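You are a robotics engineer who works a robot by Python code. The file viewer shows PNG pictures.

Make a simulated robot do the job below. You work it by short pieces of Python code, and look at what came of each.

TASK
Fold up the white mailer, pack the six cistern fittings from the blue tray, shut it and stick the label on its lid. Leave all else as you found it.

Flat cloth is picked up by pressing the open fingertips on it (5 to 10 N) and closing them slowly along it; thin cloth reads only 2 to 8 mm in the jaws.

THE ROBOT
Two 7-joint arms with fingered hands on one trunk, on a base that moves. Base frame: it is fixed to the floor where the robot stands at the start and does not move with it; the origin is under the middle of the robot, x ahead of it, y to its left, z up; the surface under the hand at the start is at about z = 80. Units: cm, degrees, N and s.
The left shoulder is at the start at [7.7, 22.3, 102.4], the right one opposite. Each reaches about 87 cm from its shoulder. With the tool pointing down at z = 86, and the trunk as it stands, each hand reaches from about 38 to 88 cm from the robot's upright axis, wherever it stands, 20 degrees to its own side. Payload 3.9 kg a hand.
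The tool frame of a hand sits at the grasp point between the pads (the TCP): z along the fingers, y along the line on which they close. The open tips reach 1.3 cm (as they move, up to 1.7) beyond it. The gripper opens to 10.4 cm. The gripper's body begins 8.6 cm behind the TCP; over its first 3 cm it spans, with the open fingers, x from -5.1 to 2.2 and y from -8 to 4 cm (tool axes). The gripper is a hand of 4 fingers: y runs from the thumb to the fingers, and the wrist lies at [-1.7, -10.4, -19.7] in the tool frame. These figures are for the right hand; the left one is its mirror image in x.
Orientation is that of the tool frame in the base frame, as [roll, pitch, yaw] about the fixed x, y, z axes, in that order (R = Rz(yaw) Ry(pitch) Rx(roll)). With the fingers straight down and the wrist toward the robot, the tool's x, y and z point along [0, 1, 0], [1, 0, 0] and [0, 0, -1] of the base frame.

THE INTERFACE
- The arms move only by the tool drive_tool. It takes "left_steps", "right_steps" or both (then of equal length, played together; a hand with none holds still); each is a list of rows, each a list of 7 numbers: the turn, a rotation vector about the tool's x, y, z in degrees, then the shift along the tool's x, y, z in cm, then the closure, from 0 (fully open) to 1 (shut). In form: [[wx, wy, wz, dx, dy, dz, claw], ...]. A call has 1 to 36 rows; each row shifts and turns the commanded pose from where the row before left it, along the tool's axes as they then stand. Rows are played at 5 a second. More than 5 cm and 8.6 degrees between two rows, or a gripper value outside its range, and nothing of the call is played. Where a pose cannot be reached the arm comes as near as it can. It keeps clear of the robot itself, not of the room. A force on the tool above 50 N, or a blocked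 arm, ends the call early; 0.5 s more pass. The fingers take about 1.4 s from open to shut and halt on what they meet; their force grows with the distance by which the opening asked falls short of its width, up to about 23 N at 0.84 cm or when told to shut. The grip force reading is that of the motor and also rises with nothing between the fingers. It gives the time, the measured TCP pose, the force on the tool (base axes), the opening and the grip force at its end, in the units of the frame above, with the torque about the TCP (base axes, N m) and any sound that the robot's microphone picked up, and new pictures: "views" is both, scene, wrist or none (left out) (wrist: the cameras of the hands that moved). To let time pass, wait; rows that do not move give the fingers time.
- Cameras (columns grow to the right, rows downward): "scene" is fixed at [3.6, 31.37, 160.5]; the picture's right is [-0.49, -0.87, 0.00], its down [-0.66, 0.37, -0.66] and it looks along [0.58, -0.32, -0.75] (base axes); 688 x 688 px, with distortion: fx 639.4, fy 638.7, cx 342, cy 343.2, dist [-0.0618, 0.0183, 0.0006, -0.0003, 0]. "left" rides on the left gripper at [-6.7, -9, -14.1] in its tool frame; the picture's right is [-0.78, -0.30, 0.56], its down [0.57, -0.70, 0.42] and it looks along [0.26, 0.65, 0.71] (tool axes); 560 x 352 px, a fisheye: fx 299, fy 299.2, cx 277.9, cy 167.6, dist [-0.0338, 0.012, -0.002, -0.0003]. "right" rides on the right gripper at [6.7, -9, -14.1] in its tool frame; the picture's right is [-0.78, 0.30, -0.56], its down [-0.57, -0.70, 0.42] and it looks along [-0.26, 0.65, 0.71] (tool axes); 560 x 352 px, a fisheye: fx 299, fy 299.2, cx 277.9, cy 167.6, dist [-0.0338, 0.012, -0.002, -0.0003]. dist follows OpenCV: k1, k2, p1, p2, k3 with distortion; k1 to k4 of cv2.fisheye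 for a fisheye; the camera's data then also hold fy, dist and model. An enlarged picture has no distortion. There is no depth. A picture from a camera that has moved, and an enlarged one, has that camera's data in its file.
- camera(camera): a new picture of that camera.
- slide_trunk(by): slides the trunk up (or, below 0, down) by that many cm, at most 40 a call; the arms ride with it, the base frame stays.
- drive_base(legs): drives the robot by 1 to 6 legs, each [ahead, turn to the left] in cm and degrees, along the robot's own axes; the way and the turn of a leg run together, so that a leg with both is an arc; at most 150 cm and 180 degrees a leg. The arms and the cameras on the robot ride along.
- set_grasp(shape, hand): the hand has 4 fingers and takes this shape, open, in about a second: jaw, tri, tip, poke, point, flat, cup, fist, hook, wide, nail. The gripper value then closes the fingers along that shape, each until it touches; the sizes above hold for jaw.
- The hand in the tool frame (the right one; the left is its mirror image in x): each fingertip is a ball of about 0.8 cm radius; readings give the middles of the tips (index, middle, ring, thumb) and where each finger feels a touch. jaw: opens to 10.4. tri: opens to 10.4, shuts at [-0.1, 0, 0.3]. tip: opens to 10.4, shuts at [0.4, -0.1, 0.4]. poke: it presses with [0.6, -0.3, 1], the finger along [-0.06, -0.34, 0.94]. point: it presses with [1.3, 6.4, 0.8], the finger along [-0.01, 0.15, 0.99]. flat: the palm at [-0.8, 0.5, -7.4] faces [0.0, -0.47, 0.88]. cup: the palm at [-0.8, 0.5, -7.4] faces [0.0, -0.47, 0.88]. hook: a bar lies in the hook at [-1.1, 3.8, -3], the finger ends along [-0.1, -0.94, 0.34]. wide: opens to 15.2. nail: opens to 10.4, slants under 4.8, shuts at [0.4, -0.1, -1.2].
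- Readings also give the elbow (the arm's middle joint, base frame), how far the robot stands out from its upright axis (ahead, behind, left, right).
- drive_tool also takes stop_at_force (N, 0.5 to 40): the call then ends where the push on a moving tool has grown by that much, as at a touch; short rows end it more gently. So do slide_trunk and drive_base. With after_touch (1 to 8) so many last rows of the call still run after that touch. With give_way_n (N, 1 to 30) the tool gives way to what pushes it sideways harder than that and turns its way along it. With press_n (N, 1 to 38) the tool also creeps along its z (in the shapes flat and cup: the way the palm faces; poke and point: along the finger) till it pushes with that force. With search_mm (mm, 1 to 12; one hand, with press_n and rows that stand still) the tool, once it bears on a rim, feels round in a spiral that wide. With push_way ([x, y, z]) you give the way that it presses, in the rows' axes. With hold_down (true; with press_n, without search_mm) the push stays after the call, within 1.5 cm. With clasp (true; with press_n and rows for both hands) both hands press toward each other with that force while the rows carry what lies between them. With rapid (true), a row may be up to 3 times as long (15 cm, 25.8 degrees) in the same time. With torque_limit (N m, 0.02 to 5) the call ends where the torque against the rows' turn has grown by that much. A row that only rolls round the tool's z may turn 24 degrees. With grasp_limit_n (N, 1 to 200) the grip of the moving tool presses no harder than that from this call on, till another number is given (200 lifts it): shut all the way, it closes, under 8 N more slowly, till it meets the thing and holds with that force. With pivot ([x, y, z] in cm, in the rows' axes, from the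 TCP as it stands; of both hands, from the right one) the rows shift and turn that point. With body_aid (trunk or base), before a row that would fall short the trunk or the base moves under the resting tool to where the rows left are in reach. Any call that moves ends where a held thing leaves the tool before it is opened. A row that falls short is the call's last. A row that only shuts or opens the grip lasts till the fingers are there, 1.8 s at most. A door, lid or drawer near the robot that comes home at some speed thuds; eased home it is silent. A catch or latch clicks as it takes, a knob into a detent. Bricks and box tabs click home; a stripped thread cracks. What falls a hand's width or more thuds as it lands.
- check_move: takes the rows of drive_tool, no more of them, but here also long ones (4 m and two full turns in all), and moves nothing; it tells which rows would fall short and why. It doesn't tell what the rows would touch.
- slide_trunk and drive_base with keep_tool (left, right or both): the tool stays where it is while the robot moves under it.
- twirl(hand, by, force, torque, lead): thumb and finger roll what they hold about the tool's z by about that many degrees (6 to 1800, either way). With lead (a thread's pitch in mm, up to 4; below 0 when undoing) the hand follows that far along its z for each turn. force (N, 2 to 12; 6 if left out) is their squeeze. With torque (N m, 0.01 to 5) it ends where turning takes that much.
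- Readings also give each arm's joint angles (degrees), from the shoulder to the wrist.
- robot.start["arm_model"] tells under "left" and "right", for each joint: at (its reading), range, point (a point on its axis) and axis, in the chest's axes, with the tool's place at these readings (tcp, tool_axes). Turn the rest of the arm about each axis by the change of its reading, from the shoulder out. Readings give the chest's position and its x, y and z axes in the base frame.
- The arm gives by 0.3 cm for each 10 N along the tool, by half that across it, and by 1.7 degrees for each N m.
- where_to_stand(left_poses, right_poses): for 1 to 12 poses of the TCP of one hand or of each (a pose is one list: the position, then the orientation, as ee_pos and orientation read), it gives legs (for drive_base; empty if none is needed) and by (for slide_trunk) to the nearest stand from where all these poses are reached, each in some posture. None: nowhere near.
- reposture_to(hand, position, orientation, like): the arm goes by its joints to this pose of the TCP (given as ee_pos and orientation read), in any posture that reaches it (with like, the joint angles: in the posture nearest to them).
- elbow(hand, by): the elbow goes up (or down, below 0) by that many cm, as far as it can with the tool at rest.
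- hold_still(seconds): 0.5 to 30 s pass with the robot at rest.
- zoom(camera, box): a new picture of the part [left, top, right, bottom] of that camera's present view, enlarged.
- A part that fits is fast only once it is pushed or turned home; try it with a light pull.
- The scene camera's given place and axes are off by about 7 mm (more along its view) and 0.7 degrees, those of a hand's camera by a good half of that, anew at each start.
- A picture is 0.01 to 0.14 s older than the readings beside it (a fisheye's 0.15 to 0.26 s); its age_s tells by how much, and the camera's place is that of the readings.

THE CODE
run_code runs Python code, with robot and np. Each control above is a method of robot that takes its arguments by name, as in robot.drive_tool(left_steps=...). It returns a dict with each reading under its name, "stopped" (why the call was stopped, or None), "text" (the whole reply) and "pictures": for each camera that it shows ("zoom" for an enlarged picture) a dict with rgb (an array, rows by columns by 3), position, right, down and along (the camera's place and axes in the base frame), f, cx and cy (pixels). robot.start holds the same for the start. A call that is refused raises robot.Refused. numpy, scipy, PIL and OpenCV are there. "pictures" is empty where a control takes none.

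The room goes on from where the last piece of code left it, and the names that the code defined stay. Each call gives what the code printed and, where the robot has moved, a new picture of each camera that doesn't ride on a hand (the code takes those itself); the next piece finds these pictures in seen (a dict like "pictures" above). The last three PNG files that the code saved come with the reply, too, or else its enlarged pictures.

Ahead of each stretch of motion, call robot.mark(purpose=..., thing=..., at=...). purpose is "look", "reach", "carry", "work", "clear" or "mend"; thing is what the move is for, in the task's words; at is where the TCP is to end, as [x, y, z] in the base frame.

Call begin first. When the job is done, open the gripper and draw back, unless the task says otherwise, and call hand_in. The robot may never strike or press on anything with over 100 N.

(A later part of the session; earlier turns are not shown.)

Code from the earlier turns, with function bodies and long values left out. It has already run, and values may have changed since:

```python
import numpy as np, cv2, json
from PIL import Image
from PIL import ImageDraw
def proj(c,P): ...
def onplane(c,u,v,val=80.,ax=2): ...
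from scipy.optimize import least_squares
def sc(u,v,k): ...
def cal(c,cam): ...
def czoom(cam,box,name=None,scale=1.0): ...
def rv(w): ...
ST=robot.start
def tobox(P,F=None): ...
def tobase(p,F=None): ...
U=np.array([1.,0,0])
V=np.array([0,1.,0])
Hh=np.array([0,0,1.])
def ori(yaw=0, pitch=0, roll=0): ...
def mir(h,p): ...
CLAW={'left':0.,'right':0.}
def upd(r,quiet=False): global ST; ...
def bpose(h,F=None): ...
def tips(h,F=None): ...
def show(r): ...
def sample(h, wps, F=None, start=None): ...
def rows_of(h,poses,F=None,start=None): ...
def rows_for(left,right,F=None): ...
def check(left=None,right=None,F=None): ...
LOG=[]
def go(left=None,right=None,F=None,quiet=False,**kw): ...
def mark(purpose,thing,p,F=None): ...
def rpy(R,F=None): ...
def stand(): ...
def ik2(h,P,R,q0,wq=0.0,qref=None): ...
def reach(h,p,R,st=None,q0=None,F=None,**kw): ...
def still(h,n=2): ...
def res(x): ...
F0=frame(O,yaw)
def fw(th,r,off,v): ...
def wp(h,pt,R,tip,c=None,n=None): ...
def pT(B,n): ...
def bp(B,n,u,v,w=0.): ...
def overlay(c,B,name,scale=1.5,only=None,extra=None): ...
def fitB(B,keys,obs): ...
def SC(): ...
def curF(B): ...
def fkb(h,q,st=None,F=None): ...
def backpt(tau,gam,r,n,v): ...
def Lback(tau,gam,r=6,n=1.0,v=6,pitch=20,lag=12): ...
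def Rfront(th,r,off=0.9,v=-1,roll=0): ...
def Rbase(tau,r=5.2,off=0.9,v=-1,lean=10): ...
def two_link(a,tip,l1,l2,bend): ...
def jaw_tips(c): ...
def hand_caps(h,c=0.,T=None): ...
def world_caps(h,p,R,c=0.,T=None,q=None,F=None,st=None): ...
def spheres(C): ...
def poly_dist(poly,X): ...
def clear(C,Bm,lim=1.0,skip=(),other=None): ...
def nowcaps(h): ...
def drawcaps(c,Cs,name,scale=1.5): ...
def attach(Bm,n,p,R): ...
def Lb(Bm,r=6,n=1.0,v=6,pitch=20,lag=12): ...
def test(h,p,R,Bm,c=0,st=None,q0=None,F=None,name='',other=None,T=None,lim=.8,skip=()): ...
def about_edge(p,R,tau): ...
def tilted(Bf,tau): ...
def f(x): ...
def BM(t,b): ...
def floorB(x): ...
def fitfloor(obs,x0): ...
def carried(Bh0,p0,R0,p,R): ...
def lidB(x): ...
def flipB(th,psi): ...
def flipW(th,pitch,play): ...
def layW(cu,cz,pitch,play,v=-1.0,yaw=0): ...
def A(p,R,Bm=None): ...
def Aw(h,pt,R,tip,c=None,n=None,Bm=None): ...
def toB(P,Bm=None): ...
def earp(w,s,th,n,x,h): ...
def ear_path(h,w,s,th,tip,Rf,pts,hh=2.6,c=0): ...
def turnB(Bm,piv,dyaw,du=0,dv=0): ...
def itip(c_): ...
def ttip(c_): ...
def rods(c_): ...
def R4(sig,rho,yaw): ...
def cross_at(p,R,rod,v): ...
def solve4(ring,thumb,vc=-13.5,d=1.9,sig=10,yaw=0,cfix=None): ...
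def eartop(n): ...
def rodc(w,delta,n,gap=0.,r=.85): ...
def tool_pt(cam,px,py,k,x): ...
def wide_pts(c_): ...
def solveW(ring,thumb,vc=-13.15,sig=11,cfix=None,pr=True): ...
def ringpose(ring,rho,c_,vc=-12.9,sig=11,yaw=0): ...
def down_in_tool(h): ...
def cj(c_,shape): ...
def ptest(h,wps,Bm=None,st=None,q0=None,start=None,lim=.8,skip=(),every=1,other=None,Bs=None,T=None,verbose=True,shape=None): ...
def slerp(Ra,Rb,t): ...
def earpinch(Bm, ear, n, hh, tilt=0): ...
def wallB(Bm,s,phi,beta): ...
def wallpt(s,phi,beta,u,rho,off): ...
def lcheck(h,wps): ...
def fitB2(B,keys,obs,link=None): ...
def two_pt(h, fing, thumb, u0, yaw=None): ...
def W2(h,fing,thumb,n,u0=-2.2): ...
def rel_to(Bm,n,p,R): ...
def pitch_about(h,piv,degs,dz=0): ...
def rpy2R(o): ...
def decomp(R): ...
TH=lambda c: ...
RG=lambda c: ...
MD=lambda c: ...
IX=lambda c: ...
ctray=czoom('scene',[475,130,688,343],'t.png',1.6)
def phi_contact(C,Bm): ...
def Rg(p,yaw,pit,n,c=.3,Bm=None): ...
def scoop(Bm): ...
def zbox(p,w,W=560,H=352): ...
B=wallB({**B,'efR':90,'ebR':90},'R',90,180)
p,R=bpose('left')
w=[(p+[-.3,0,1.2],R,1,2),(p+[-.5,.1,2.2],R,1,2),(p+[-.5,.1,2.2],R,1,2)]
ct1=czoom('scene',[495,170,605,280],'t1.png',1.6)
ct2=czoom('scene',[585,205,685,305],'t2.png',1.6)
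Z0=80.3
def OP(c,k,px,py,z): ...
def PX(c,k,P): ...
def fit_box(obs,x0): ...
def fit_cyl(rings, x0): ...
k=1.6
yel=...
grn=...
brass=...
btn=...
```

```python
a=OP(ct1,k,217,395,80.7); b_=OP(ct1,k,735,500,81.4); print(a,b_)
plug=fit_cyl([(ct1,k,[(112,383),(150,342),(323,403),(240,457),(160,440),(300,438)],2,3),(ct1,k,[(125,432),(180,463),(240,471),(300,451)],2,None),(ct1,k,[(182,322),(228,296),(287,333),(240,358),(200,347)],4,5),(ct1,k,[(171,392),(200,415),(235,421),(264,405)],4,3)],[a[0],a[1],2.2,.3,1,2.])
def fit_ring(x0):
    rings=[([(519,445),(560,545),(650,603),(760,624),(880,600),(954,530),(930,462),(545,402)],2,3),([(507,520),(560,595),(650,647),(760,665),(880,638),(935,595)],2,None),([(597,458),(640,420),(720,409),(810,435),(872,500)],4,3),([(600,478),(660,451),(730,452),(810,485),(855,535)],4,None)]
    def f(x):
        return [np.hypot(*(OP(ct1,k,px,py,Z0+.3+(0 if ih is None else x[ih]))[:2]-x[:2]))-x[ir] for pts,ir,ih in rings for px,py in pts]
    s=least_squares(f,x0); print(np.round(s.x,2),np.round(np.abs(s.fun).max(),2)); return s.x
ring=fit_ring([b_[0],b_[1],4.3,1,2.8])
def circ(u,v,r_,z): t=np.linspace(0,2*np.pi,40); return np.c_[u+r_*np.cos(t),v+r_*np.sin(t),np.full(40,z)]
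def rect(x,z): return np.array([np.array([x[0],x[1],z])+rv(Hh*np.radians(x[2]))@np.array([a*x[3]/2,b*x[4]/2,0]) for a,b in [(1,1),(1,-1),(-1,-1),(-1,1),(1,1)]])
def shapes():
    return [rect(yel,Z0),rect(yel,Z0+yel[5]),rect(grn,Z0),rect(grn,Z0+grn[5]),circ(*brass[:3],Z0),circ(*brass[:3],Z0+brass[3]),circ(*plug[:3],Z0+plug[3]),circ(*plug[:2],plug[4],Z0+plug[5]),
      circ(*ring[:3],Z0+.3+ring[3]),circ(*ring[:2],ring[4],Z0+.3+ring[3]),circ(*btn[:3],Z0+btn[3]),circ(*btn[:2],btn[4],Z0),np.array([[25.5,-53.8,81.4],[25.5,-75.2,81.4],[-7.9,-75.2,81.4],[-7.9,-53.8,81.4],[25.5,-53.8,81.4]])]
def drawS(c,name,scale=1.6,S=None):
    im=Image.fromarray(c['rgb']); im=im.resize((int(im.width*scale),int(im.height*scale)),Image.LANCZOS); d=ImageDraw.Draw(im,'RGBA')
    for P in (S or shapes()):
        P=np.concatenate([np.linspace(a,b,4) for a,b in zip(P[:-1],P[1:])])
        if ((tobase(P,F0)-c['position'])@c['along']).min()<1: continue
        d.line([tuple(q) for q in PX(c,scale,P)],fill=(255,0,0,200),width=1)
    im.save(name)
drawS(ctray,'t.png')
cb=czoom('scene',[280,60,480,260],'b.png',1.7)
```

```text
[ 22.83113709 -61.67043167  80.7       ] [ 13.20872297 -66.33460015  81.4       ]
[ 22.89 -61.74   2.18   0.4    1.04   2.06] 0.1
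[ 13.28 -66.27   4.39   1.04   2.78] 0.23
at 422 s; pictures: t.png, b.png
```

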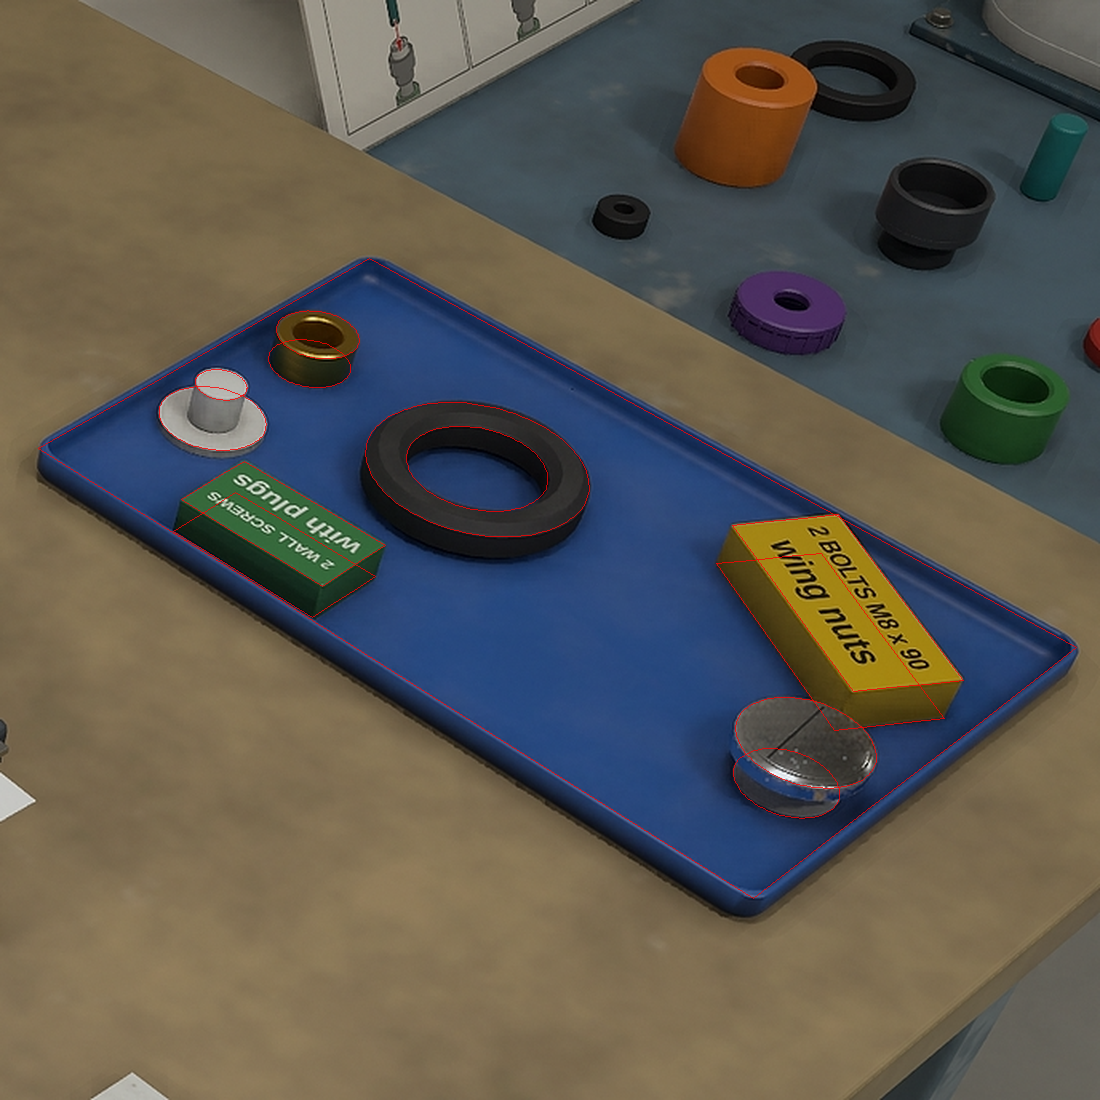

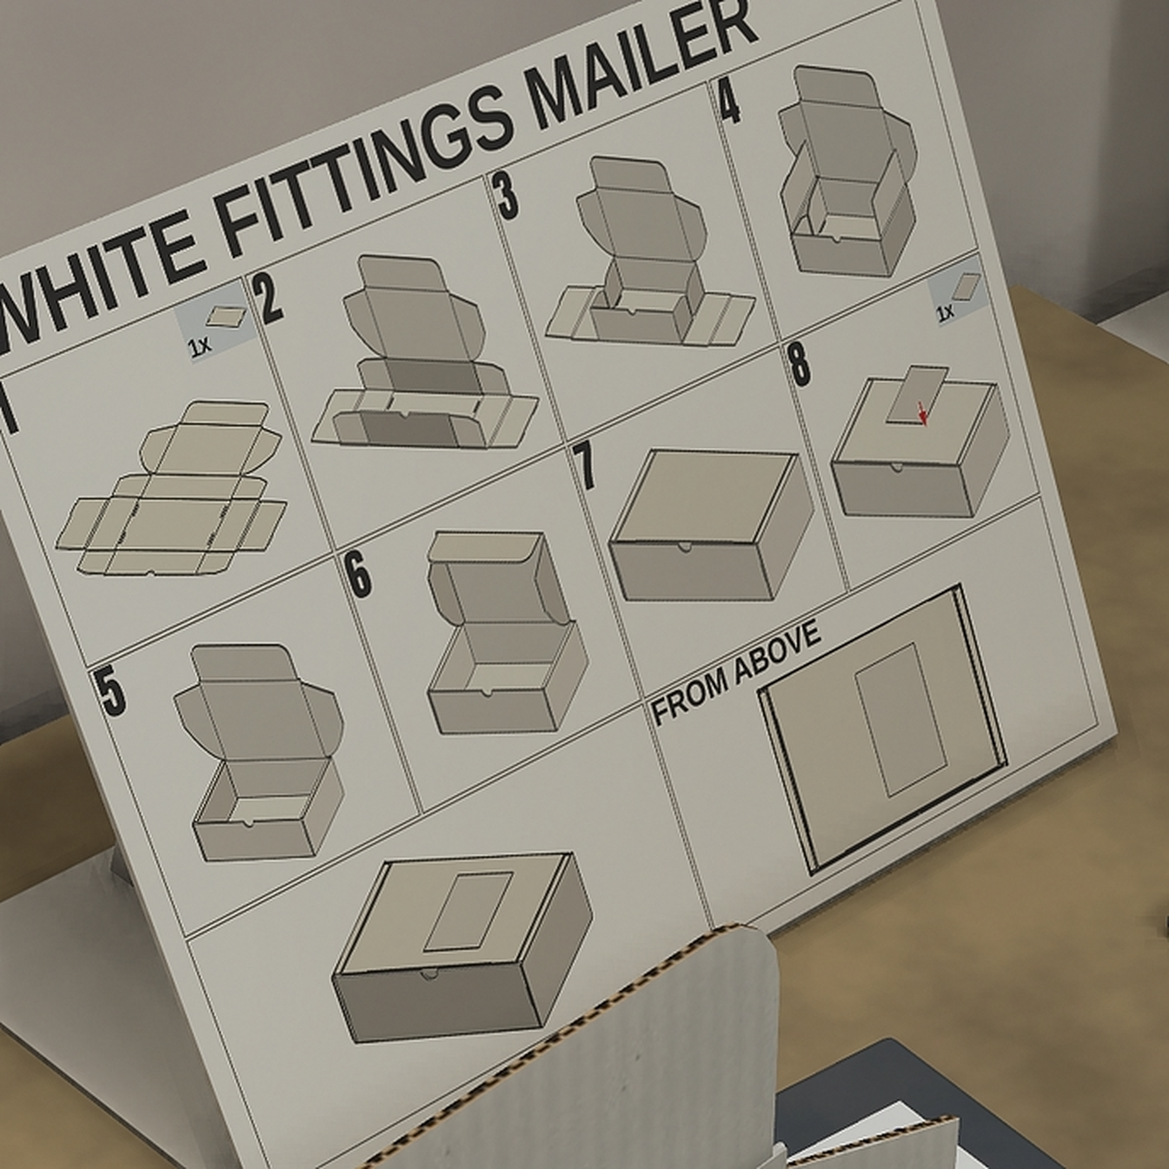

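```python
def st_of(u,v,hd,zc=113.): p=tobase([u,v,0],F0); return (p[0],p[1],hd+10.57,zc)
Bp={**B,'u':1.5,'v':-2,'yaw':14}
PICK={'yel':([-1.1,-69.7,81.6],59),'btn':([-4.8,-61.3,82],65),'ring':([9.7,-66.3,81.6],0),'grn':([15.9,-57.2,81.6],0),'plug':([22.9,-61.7,82],-60),'brass':([23.1,-68.5,81.6],-78)}
def hs(h,tilt=20,head=0):
    # handshake pose in the blank frame: z toward the box's middle, y toward the back; tilt lifts the wrist, head swings z toward the back
    k=1 if h=='right' else -1; R=np.c_[np.cross(U,k*V),U,k*V]
    return rv(Hh*np.radians(-k*head))@rv(U*np.radians(-k*tilt))@R
poses=[('right',n,np.array(p),ori(y,0,0)) for n,(p,y) in PICK.items()]
poses+=[('right','pl90',*A([2,3,81.6],ori(85,0),Bp)),('right','pl0',*A([0,6,81.6],ori(10,0),Bp)),('right','flap',*A([16,-17,96],hs('right'),Bp)),('right','sq',*A([9,-7,96],hs('right'),Bp)),
        ('right','tuck',*A([16,-2,110],ori(0,5,20),Bp)),('right','close',*A([-7,-2,94],ori(10,45,0),Bp)),('left','flap',*A([16,17,96],hs('left'),Bp)),('left','sq',*A([9,7,96],hs('left'),Bp))]
Q0={'right':np.array([20,45,-15,85,60,-80,-30.]),'left':np.array([20,45,-15,85,60,-80,-30.])}
for s in [(-47,-19,15),(-47,-24,15),(-50,-24,20),(-50,-20,15),(-45,-14,15)]:
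    print(s)
    for h,n,p,R in poses:
        q,ep,er=reach(h,p,R,st_of(*s),Q0[h],F0,qref=Q0[h],wq=.002); print('  ',h[0],n,np.round(q).astype(int),'' if ep<.1 and er<.5 else f'SHORT {ep:.1f} {er:.1f}')
```

```text
(-47, -19, 15)
   r yel [-28  55  41  93  96 -88 -69] 
   r btn [-34  46  43 114  94 -89 -63] 
   r ring [-14  40  31 106  45 -73  -2] 
   r grn [ -4  42  16 105  36 -72  12] 
   r plug [ 19  44  -1  79   8 -88  71] 
   r brass [ 26  50  -6  63  12 -88  84] 
   r pl90 [ 43  22 -44  96  63 -73 -25] 
   r pl0 [ 36  10 -57 101   4 -90  61] 
   r flap [ 25  23   1  96  71 -60  37] 
   r sq [ 15  13  -9 114  52 -58  50] 
   r tuck [ 68  28 -36  94  41 -87  67] 
   r close [ -3  17 -59 130 -59 -61  57] 
   l flap [ 27  30   6  87  84 -65  28] 
   l sq [ 15  21   0 112  68 -62  42] 
(-47, -24, 15)
   r yel [-29  51  40 104  92 -86 -62] 
   r btn [-34  43  39 123  90 -87 -56] 
   r ring [-14  37  27 113  39 -74   5] 
   r grn [ -3  40  11 109  31 -74  19] 
   r plug [ 21  38  -1  81   2 -92  72] 
   r brass [ 26  43  -3  68   4 -94  84] 
   r pl90 [ 49  16 -47  87  62 -71 -24] 
   r pl0 [ 50  10 -67  93  15 -86  73] 
   r flap [ 28  18  -3  95  65 -58  40] 
   r sq [ 19  10 -15 110  46 -55  54] 
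   r tuck [ 72  20 -37  85  36 -86  66] 
   r close [  9  13 -64 122 -57 -69  62] 
   l flap [ 31  34   8  77  90 -68  22] 
   l sq [ 16  26   4 107  76 -63  37] 
(-50, -24, 20)
   r yel [-30  50  44  99  92 -87 -63] 
   r btn [-35  42  43 119  90 -88 -57] 
   r ring [-14  37  32 108  40 -74   3] 
   r grn [ -4  41  16 105  32 -73  17] 
   r plug [ 20  44   0  77   7 -90  74] 
   r brass [ 26  50  -6  62  12 -91  87] 
   r pl90 [ 46  20 -42  86  63 -72 -26] 
   r pl0 [ 47  14 -61  93  14 -86  70] 
   r flap [ 28  22   3  91  68 -58  38] 
   r sq [ 19  12  -8 108  49 -56  51] 
   r tuck [ 69  24 -33  84  36 -86  63] 
   r close [  6  16 -57 123 -55 -67  61] 
   l flap [ 45  28   3  62  87 -68  16] 
   l sq [ 27  23  -3  95  75 -62  35] 
(-50, -20, 15)
   r yel [-23  58  37  90  96 -86 -67] 
   r btn [-30  50  38 111  93 -86 -61] 
   r ring [ -9  43  27 102  44 -71   1] 
   r grn [  2  44  12  99  36 -70  14] 
   r plug [ 26  45  -6  70  10 -85  73] 
   r brass [ 35  50 -14  52  15 -85  85] 
   r pl90 [ 47  20 -43  88  65 -73 -29] 
   r pl0 [ 46  15 -62  97  13 -85  67] 
   r flap [ 31  22   1  88  73 -59  34] 
   r sq [ 20  13  -9 107  54 -57  48] 
   r tuck [ 69  23 -33  85  38 -85  61] 
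   r close [  1  16 -56 126 -54 -60  57] 
   l flap [ 34  30   5  77  85 -65  24] 
   l sq [ 20  22  -1 104  69 -61  40] 
(-45, -14, 15)
   r yel [-29  58  43  83  99 -90 -77] 
   r btn [-37  47  47 107  97 -92 -70] 
   r ring [-15  41  37 101  50 -72  -9] 
   r grn [ -8  43  23 103  41 -71   5] 
   r plug [ 14  47   4  79  10 -85  67] 
   r brass [ 22  53  -3  62  15 -85  80] 
   r pl90 [ 36  30 -43 108  64 -74 -23] 
   r pl0 [ 36  23 -63 114   8 -91  68] 
   r flap [ 19  27   5 102  77 -63  36] 
   r sq [  9  16  -4 121  58 -61  48] 
   r tuck [ 64  39 -36 107  47 -87  70] 
   r close [-19  20 -56 138 -63 -51  54] 
   l flap [ 21  27   4 100  78 -63  35] 
   l sq [ 10  17  -5 120  59 -61  47]
at 422 s; pictures: none, as the robot has not moved
```

```python
def RF(a,l,z,st=None):
    x,y,hd,zc=st or stand(); return tobox(np.array([x,y,0])+rv(Hh*np.radians(hd))@np.array([a,l,z]),F0)
hd0=stand()[2]-10.57
wl=[(np.array([-16,-9,95.]),ori(-18,36),.9,4),(RF(44,6,99),ori(hd0-45,42),.6,8),(RF(41,28,99),ori(hd0-60,45),.5,8)]
prel,Rrel=rel_to(B,'base',*bpose('right'))
Bp={**B,'u':1.0,'v':-2.2,'yaw':13}
pe,Re=attach(Bp,'base',prel+[0,0,.15],Rrel); p0,R0=bpose('right')
wr=[(p0+[0,0,.1],R0,1,2),(pe,Re,1,7),(pe,Re,1,1),(pe+[0,0,.2],Re,.78,2),(pe+[-.6,0,9],Re,.72,4),(np.array([-7,-16,99.]),ori(75,10),.5,6)]
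q,P=ptest('left',wl,every=3,other=nowcaps('right'))
q,P=ptest('right',wr,every=2,Bs=lambda i:Bp,skip=('inR','sideR','efR','ebR','base'))
check(left=wl,right=wr)
```

```text
0 [-12.1 -15.   90.5] [ 85   3 -98  90   8 -86 114] dq12  | 
3 [-16.  -9.  95.] [ 60  16 -82 112 -13 -84  87] dq9  | 
6 [-18.1  -0.2  97.2] [ 28  24 -63 130 -21 -67  55] dq12  | 
9 [-19.8  10.5  98.7] [  89   79 -115  143  -35  -44  123] dq87  | 
12 [-21.5  20.1  99. ] [ -1  95 -15 136 -90  -4 171] dq51 SHORT 0.2 1.5 | 
15 [-23.8  30.   99. ] [-65  97  42 137 -94 -13 171] dq14 SHORT 3.2 18.5 | 
18 [-25.5  37.5  99. ] [ -65   86   41  137 -100   -8  171] dq2 SHORT 5.9 31.0 | 
19 [-25.8  38.7  99. ] [ -65   85   42  137 -101   -7  171] dq1 SHORT 6.3 33.1 | 
0 [ -4.8 -15.9  81.9] [ 38  58 -31  86  98 -83 -68] dq13  | idx1/front:-0.8 idx2/front:-0.6 thT/front:-0.5 idxT/front:-0.1 midT/front:0.2 th2/front:0.2 mid2/front:0.3 midT/table:0.6 idxT/table:0.7 mid1/front:0.7
2 [ -4.3 -15.9  81.9] [ 44  62 -42  85 106 -77 -70] dq4  | idx1/front:-1.2 idx2/front:-1.0 idxT/front:-0.5 thT/front:-0.4 th2/front:0.3 midT/front:0.6 midT/table:0.6 idxT/table:0.7 mid2/front:0.8
4 [ -1.7 -15.6  81.9] [ 52  59 -48  74 108 -79 -75] dq6  | midT/table:0.7 idxT/table:0.8
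6 [  1.4 -15.3  82. ] [ 60  51 -53  59 110 -83 -83] dq8  | midT/table:0.7 idxT/table:0.8
8 [  3.  -15.1  82. ] [ 64  47 -55  49 110 -85 -89] dq3  | midT/table:0.7 idxT/table:0.8
10 [  3.  -15.1  82. ] [ 64  47 -55  49 111 -85 -89] dq0  | midT/table:0.7 idxT/table:0.8
12 [  2.9 -15.1  83.3] [ 65  48 -56  51 111 -85 -87] dq2  | 
14 [  2.6 -15.1  88.7] [ 69  53 -57  57 115 -88 -83] dq3  | 
16 [  1.6 -15.2  92.7] [ 70  59 -57  64 119 -87 -77] dq5  | 
18 [ -2.2 -15.5  95.9] [ 58  71 -43  84 120 -80 -62] dq10  | 
20 [ -6.  -15.9  98.4] [ 37  76 -20 100 117 -74 -47] dq12  | 
21 [ -7. -16.  99.] [ 30  76 -12 104 115 -74 -43] dq8  | 
left 22 rows; max step 3.69 max turn 3.34
right 22 rows; max step 2.87 max turn 7.23
every row is in reach
left fingertips at the last pose, as now bent (base frame): [[14.6, 35.2, 99.4], [15.8, 36.5, 99.3], [17.1, 38.0, 99.8], [14.7, 36.2, 99.3]]
right fingertips at the last pose, as now bent (base frame): [[42.4, -12.7, 98.7], [44.3, -12.7, 98.7], [46.2, -13.0, 99.0], [43.0, -14.7, 98.4]]
at 422 s; pictures: scene
```

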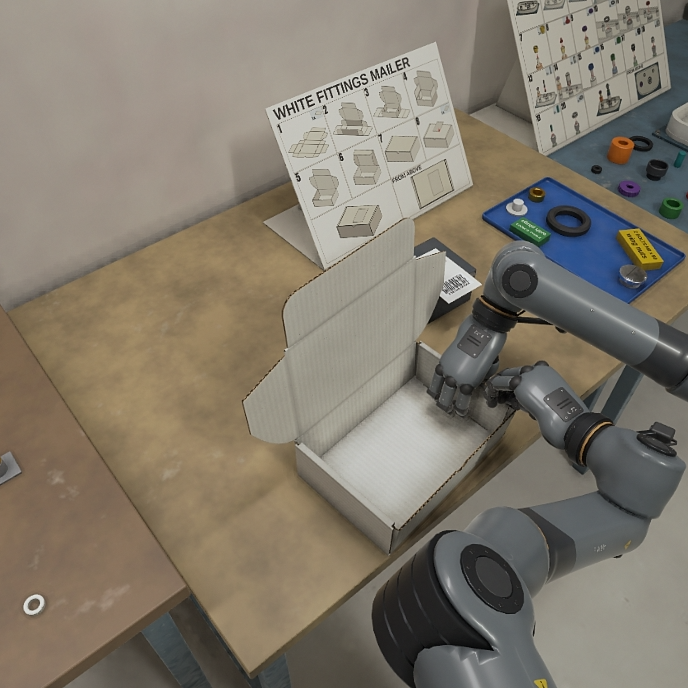

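```python
wl=[(np.array([-15,-9,95.]),ori(-16,30),.9,4),(RF(49,4,97),ori(hd0-34,20),.6,7),(RF(46,29,97),ori(hd0-42,14),.5,9)]
q,P=ptest('left',wl,every=2,other=nowcaps('right'))
check(left=wl,right=wr)
```

```text
0 [-12.  -15.   90.5] [ 86   3 -98  90  10 -86 114] dq10  | 
2 [-14.4 -11.3  94. ] [ 78  14 -90 106   4 -87 101] dq8  | 
4 [-15.2  -6.3  95.5] [ 71  25 -84 118   4 -83  92] dq6  | 
6 [-15.4   0.6  96.3] [ 56  35 -71 129   4 -78  75] dq10  | 
8 [-15.5   8.4  96.8] [ 26  27 -45 136   7 -79  38] dq21  | 
10 [-15.7  15.5  97. ] [ 13  11 -26 139  14 -86   9] dq10  | 
12 [-16.5  22.   97. ] [ 10  15 -12 142  28 -90   1] dq8  | 
14 [-17.9  28.7  97. ] [  8  17   3 143  43 -95  -7] dq7  | 
16 [-19.4  34.7  97. ] [ -4  50  13 142  71 -73  -3] dq13  | 
18 [-20.6  38.9  97. ] [-17  68  24 138  88 -59  -9] dq8  | 
19 [-20.9  40.1  97. ] [-20  71  27 136  92 -56 -12] dq5  | 
left 22 rows; max step 3.91 max turn 3.17
right 22 rows; max step 2.87 max turn 7.23
left hand would fall short: row 15, 16, 17, 18, 19, 20 (row 15: joint 3, 4 at its end (1 is at the shoulder); short by 2.3 cm and 1.0 degrees; another posture of the arm reaches the last pose; with body_aid the robot looks for a place from which the rows are in reach)
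left fingertips at the last pose, as now bent (base frame): [[19.4, 37.6, 97.0], [20.2, 39.2, 96.9], [21.2, 40.8, 97.5], [19.3, 38.5, 97.2]]
right fingertips at the last pose, as now bent (base frame): [[42.4, -12.7, 98.7], [44.3, -12.7, 98.7], [46.2, -13.0, 99.0], [43.0, -14.7, 98.4]]
at 422 s; pictures: scene
```

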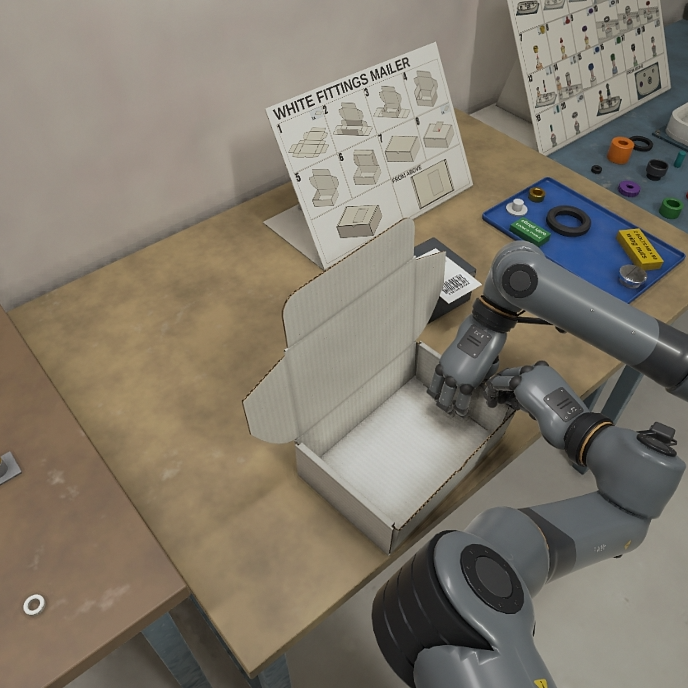

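```python
for (a_,l_,z_,y_,p_) in [(49,28,96,-60,10),(50,30,96,-50,12),(47,26,96,-70,10),(52,26,96,-45,15)]:
    wl=[(np.array([-14,-9,95.]),ori(-18,28),.9,4),(RF(52,4,96.5),ori(hd0+y_*.7,16),.6,7),(RF(a_,l_,z_),ori(hd0+y_,p_),.5,9)]
    print(a_,l_,z_,y_,p_); a,n=rows_for(wl,None); print(robot.check_move(left_steps=a['left'])['text'].split('\n')[0])
    q,P=ptest('left',wl,verbose=False); print(np.round(q))
```

```text
49 28 96 -60 10
every row is in reach
[  2.  74.  10. 122. 105. -67. -30.]
50 30 96 -50 12
every row is in reach
[ -3.  71.  14. 124.  98. -63. -23.]
47 26 96 -70 10
every row is in reach
[  4.  74.   8. 123. 111. -71. -38.]
52 26 96 -45 15
every row is in reach
[  2.  65.   7. 128.  84. -61. -12.]
at 422 s; pictures: scene
```

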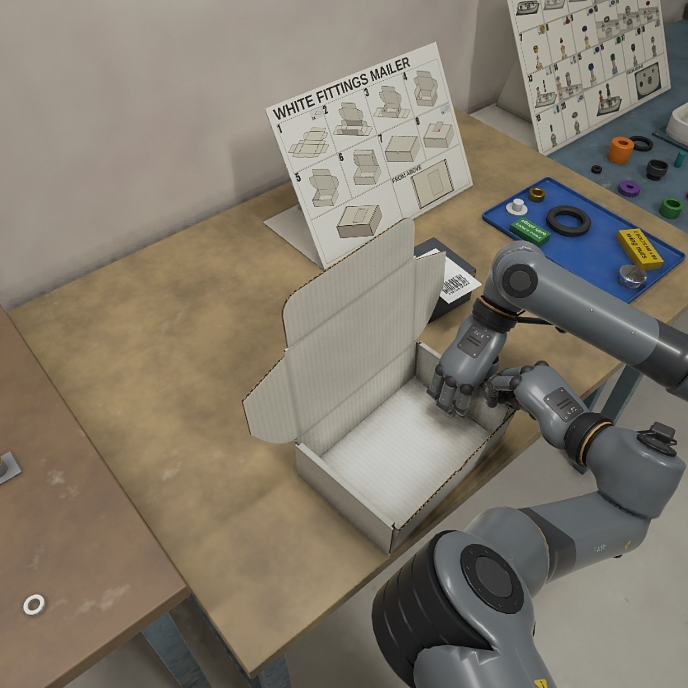

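```python
wl=[(np.array([-14,-9,95.]),ori(-18,28),.9,4),(RF(52,4,96.5),ori(hd0-46,16),.6,7),(RF(47,28,96),ori(hd0-66,10),.5,9)]
check(left=wl,right=wr)
mark('carry','folded mailer in from the table edge',pe)
r=go(left=wl,right=wr)
cs=czoom('scene',[230,230,550,550],'s.png',1.5)
overlay(cs,Bp,'s2.png',1.5)
```

```text
left 22 rows; max step 3.97 max turn 4.03
right 22 rows; max step 2.87 max turn 7.23
every row is in reach
left fingertips at the last pose, as now bent (base frame): [[20.3, 36.8, 95.9], [21.6, 38.1, 95.9], [23.2, 39.1, 96.4], [20.5, 37.8, 96.2]]
right fingertips at the last pose, as now bent (base frame): [[42.4, -12.7, 98.7], [44.3, -12.7, 98.7], [46.2, -13.0, 99.0], [43.0, -14.7, 98.4]]
t 428.2 stopped: None
  left jaw tcp [-19.85  39.04  96.06] F [0.5 0.2 0.3] w 5.08 gf 0.1 q [  88  110 -108  111  -28   47   97]
  right wide tcp [ -6.94 -15.88  98.81] F [ 0.5 -0.2  0.5] w 7.73 gf 0.0 q [ 27  56   3 104  98 -90 -38]
  * left joints allow a turn about the tool's z of [300.0, -40.0]
  * right joints allow a turn about the tool's z of [190.0, -140.0]
at 428 s; pictures: scene, s.png, s2.png
```

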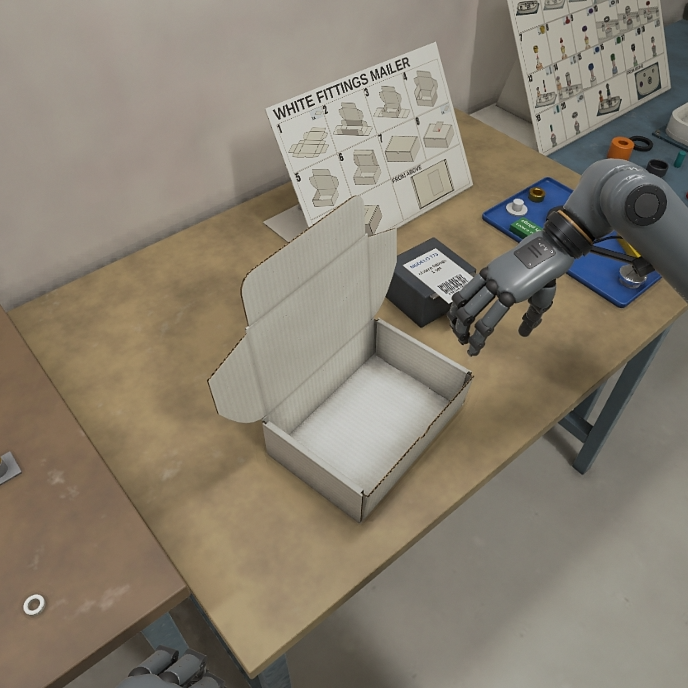

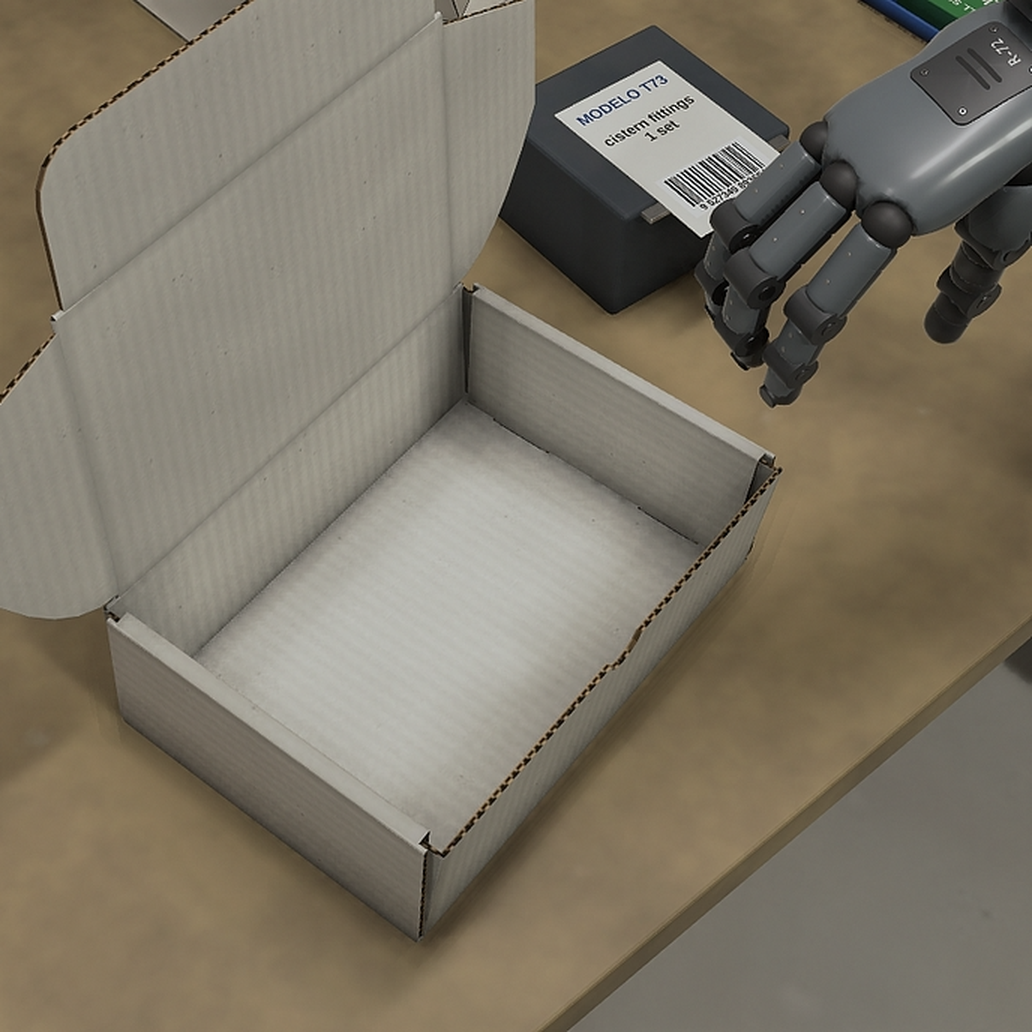

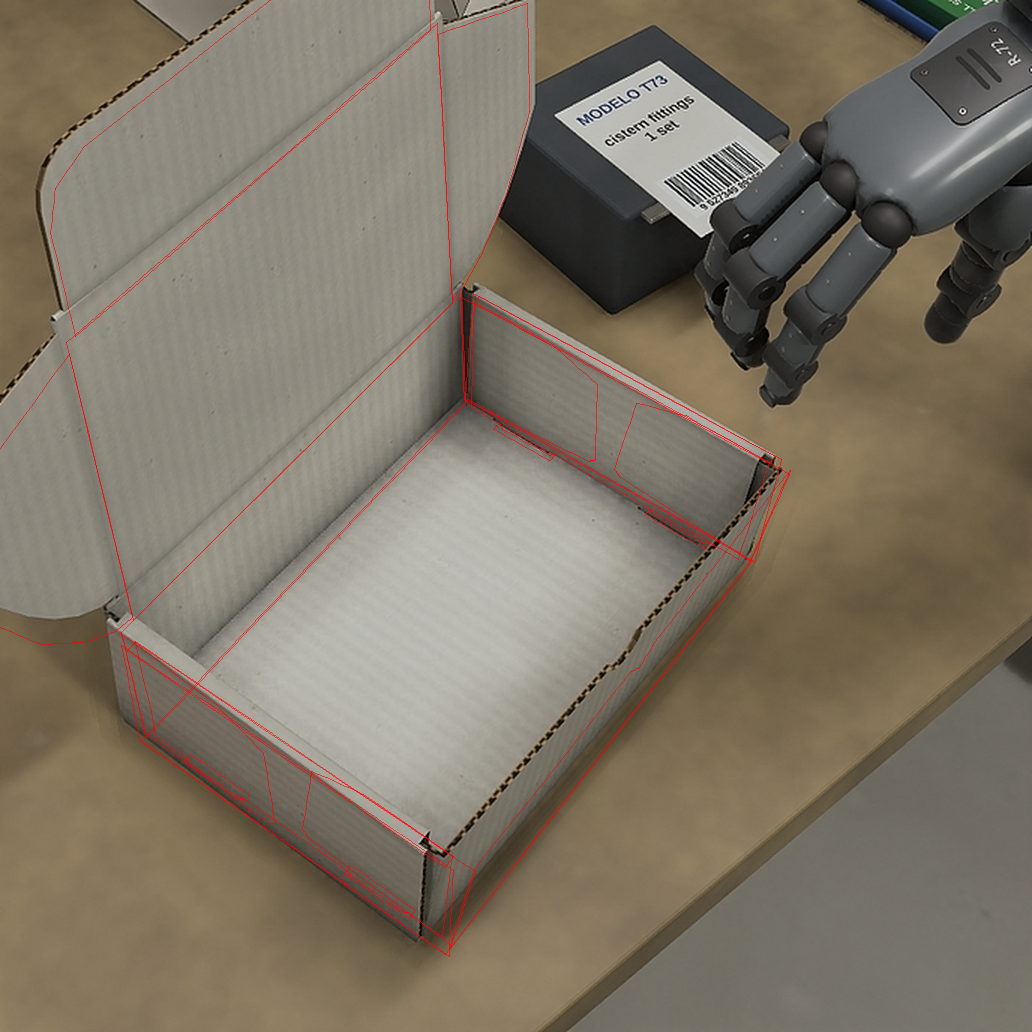

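```python
obs=[(cs,1.5,'base',6.22,-11.95,493,420),(cs,1.5,'base',2.8,-11.95,546,454),(cs,1.5,'base',-2.8,-11.95,638,509),
     (cs,1.5,'sideL',-8.55,12.8,419,940),(cs,1.5,'sideL',8.55,12.8,125,720),(cs,1.5,'sideL',8.55,20.7,108,621),(cs,1.5,'sideL',-8.55,20.7,423,850),(cs,1.5,'front',-16.28,-12.5,779,470),(cs,1.5,'front',-16.28,12.5,443,853),
     (cs,1.5,'back',16.2,-12.5,463,285),(cs,1.5,'back',16.2,12.5,106,607),(cs,1.5,'lid',32.7,11.72,55,319),(cs,1.5,'lid',32.7,-11.72,437,14),(cs,1.5,'sideR',8.55,-20.7,476,284),(cs,1.5,'sideR',-8.55,-20.7,773,458)]
B=fitB2({**Bp,'sideL':90},['u','v','yaw','front','back','lid'],obs)
print(ST['stands out'],tobox(np.array(ST['left_elbow']),F0),tobox(np.array(ST['right_elbow']),F0),stand())
def simlegs(legs,s0):
    u,v,hd=s0; out=[]
    for L,t in legs:
        for i in range(20):
            hd+=t/40; u+=L/20*np.cos(np.radians(hd)); v+=L/20*np.sin(np.radians(hd)); hd+=t/40; out.append((u,v,hd))
    return np.array(out)
s0=(*tobox(np.array([*stand()[:2],0]),F0)[:2],stand()[2]-10.57); print(s0)
def mk(x): return [[4,x[0]],[x[1],0],[5,14-s0[2]-x[0]],[6,0]]
s=least_squares(lambda x: simlegs(mk(x),s0)[-1,:2]-[-49,-20],[-80,25]); legs=[[round(float(a),1),round(float(b),1)] for a,b in mk(s.x)]; print(legs,simlegs(legs,s0)[-1])
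S=simlegs(legs,s0); worst={}
for h in ('left','right'):
    C=nowcaps(h); e=tobox(np.array(ST[h+'_elbow']),F0); C.append(('elbow',C[-1][2],e,6))
    for u,v,hd in S[::2]:
        Q=rv(Hh*np.radians(hd-s0[2])); f=lambda p: Q@(p-[s0[0],s0[1],0])+[u,v,0]
        t=clear([(n,f(a),f(b),r_) for n,a,b,r_ in C],B,5)
        if t: print(h,round(u),round(v),round(hd),t[:100])
```

```text
{'u': 1.86, 'v': -2.14, 'yaw': 10.76, 'front': 84.57, 'back': 85.0, 'lid': -0.59} res [0.7 0.2 1.2 0.8 2.3 2.7 2.4 0.5 0.8 0.8 1.3 1.5 1.5 2.  0.6]
[61.3, 23.8, 56.4, 52.9] [-57.91040909  57.7603665  122.36      ] [-39.82121354 -36.19336149 101.06      ] (-17.43, -1.74, np.float64(15.449586226812935), 112.79)
(np.float64(-64.18523917952155), np.float64(7.244105681420305), np.float64(4.879586226812934))
[[4.0, -87.9], [24.1, 0.0], [5.0, 97.1], [6.0, 0.0]] [-48.97918445 -20.00323318  14.07958623]
at 428 s; pictures: none, as the robot has not moved
```

```python
mark('reach','six fittings in the blue tray',[9,-27,99])
r=upd(robot.drive_base(legs=legs)); LOG.append(r)
print(stand(),tobox(np.array([*stand()[:2],0]),F0))
r=upd(robot.set_grasp(shape='tri',hand='right')); CLAW['right']=0.
print(ST['right_fingertips'])
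cr=cal(robot.camera(camera='right')['pictures']['right'],'right'); drawS(cr,'r.png',2)
```

```text
t 439.1 stopped: None
  left jaw tcp [-10.91  18.21  96.16] F [-0.2  0.1 -1.2] w 5.08 gf 0.1 q [  88  110 -108  111  -28   47   97]
  right wide tcp [ 10.72 -34.26  98.85] F [ 0.8 -0.6 -0.2] w 7.81 gf 0.1 q [ 27  56   3 104  98 -90 -38]
(2.1, -26.37, np.float64(24.640276371221663), 112.8) [-49.50567482 -20.55100523   0.        ]
t 440.0 stopped: None
  left jaw tcp [-10.81  18.03  96.13] F [ 0.6 -0.3 -0.2] w 5.08 gf 0.0 q [  88  110 -108  111  -28   47   97]
  right tri tcp [ 10.86 -34.13  98.83] F [ 0.6 -1.1  0. ] w 9.49 gf 0.0 q [ 27  56   3 104  98 -90 -38]
[[1.15, 5.57, 0.34], [-1.1, 6.01, 0.41], [-2.98, -0.76, -5.1], [0.05, -5.94, 0.12]]
at 440 s; pictures: scene, r.png
```

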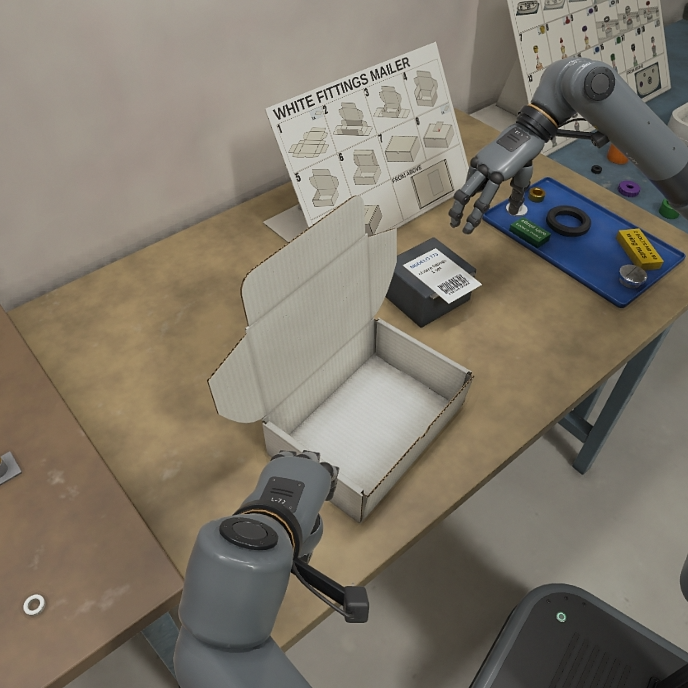

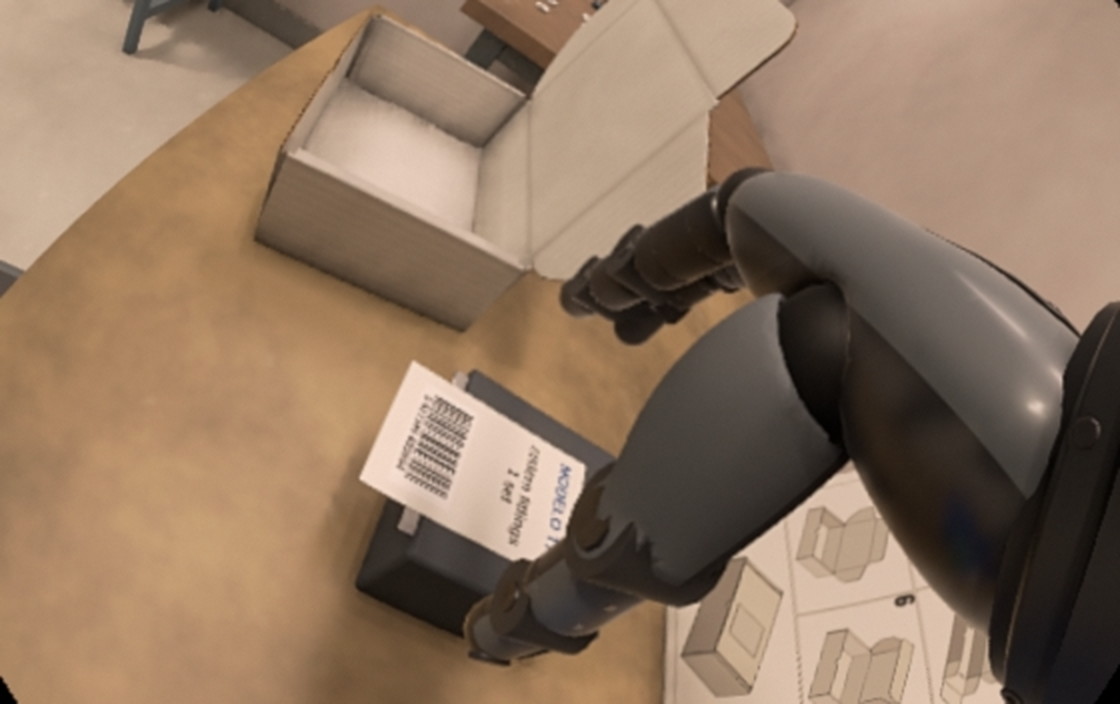

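```python
cLs=czoom('scene',[380,225,490,335],'s.png',1.6); cLr=czoom('right',[165,165,325,325],'r.png',2)
```

```text
at 443 s; pictures: s.png, r.png
```

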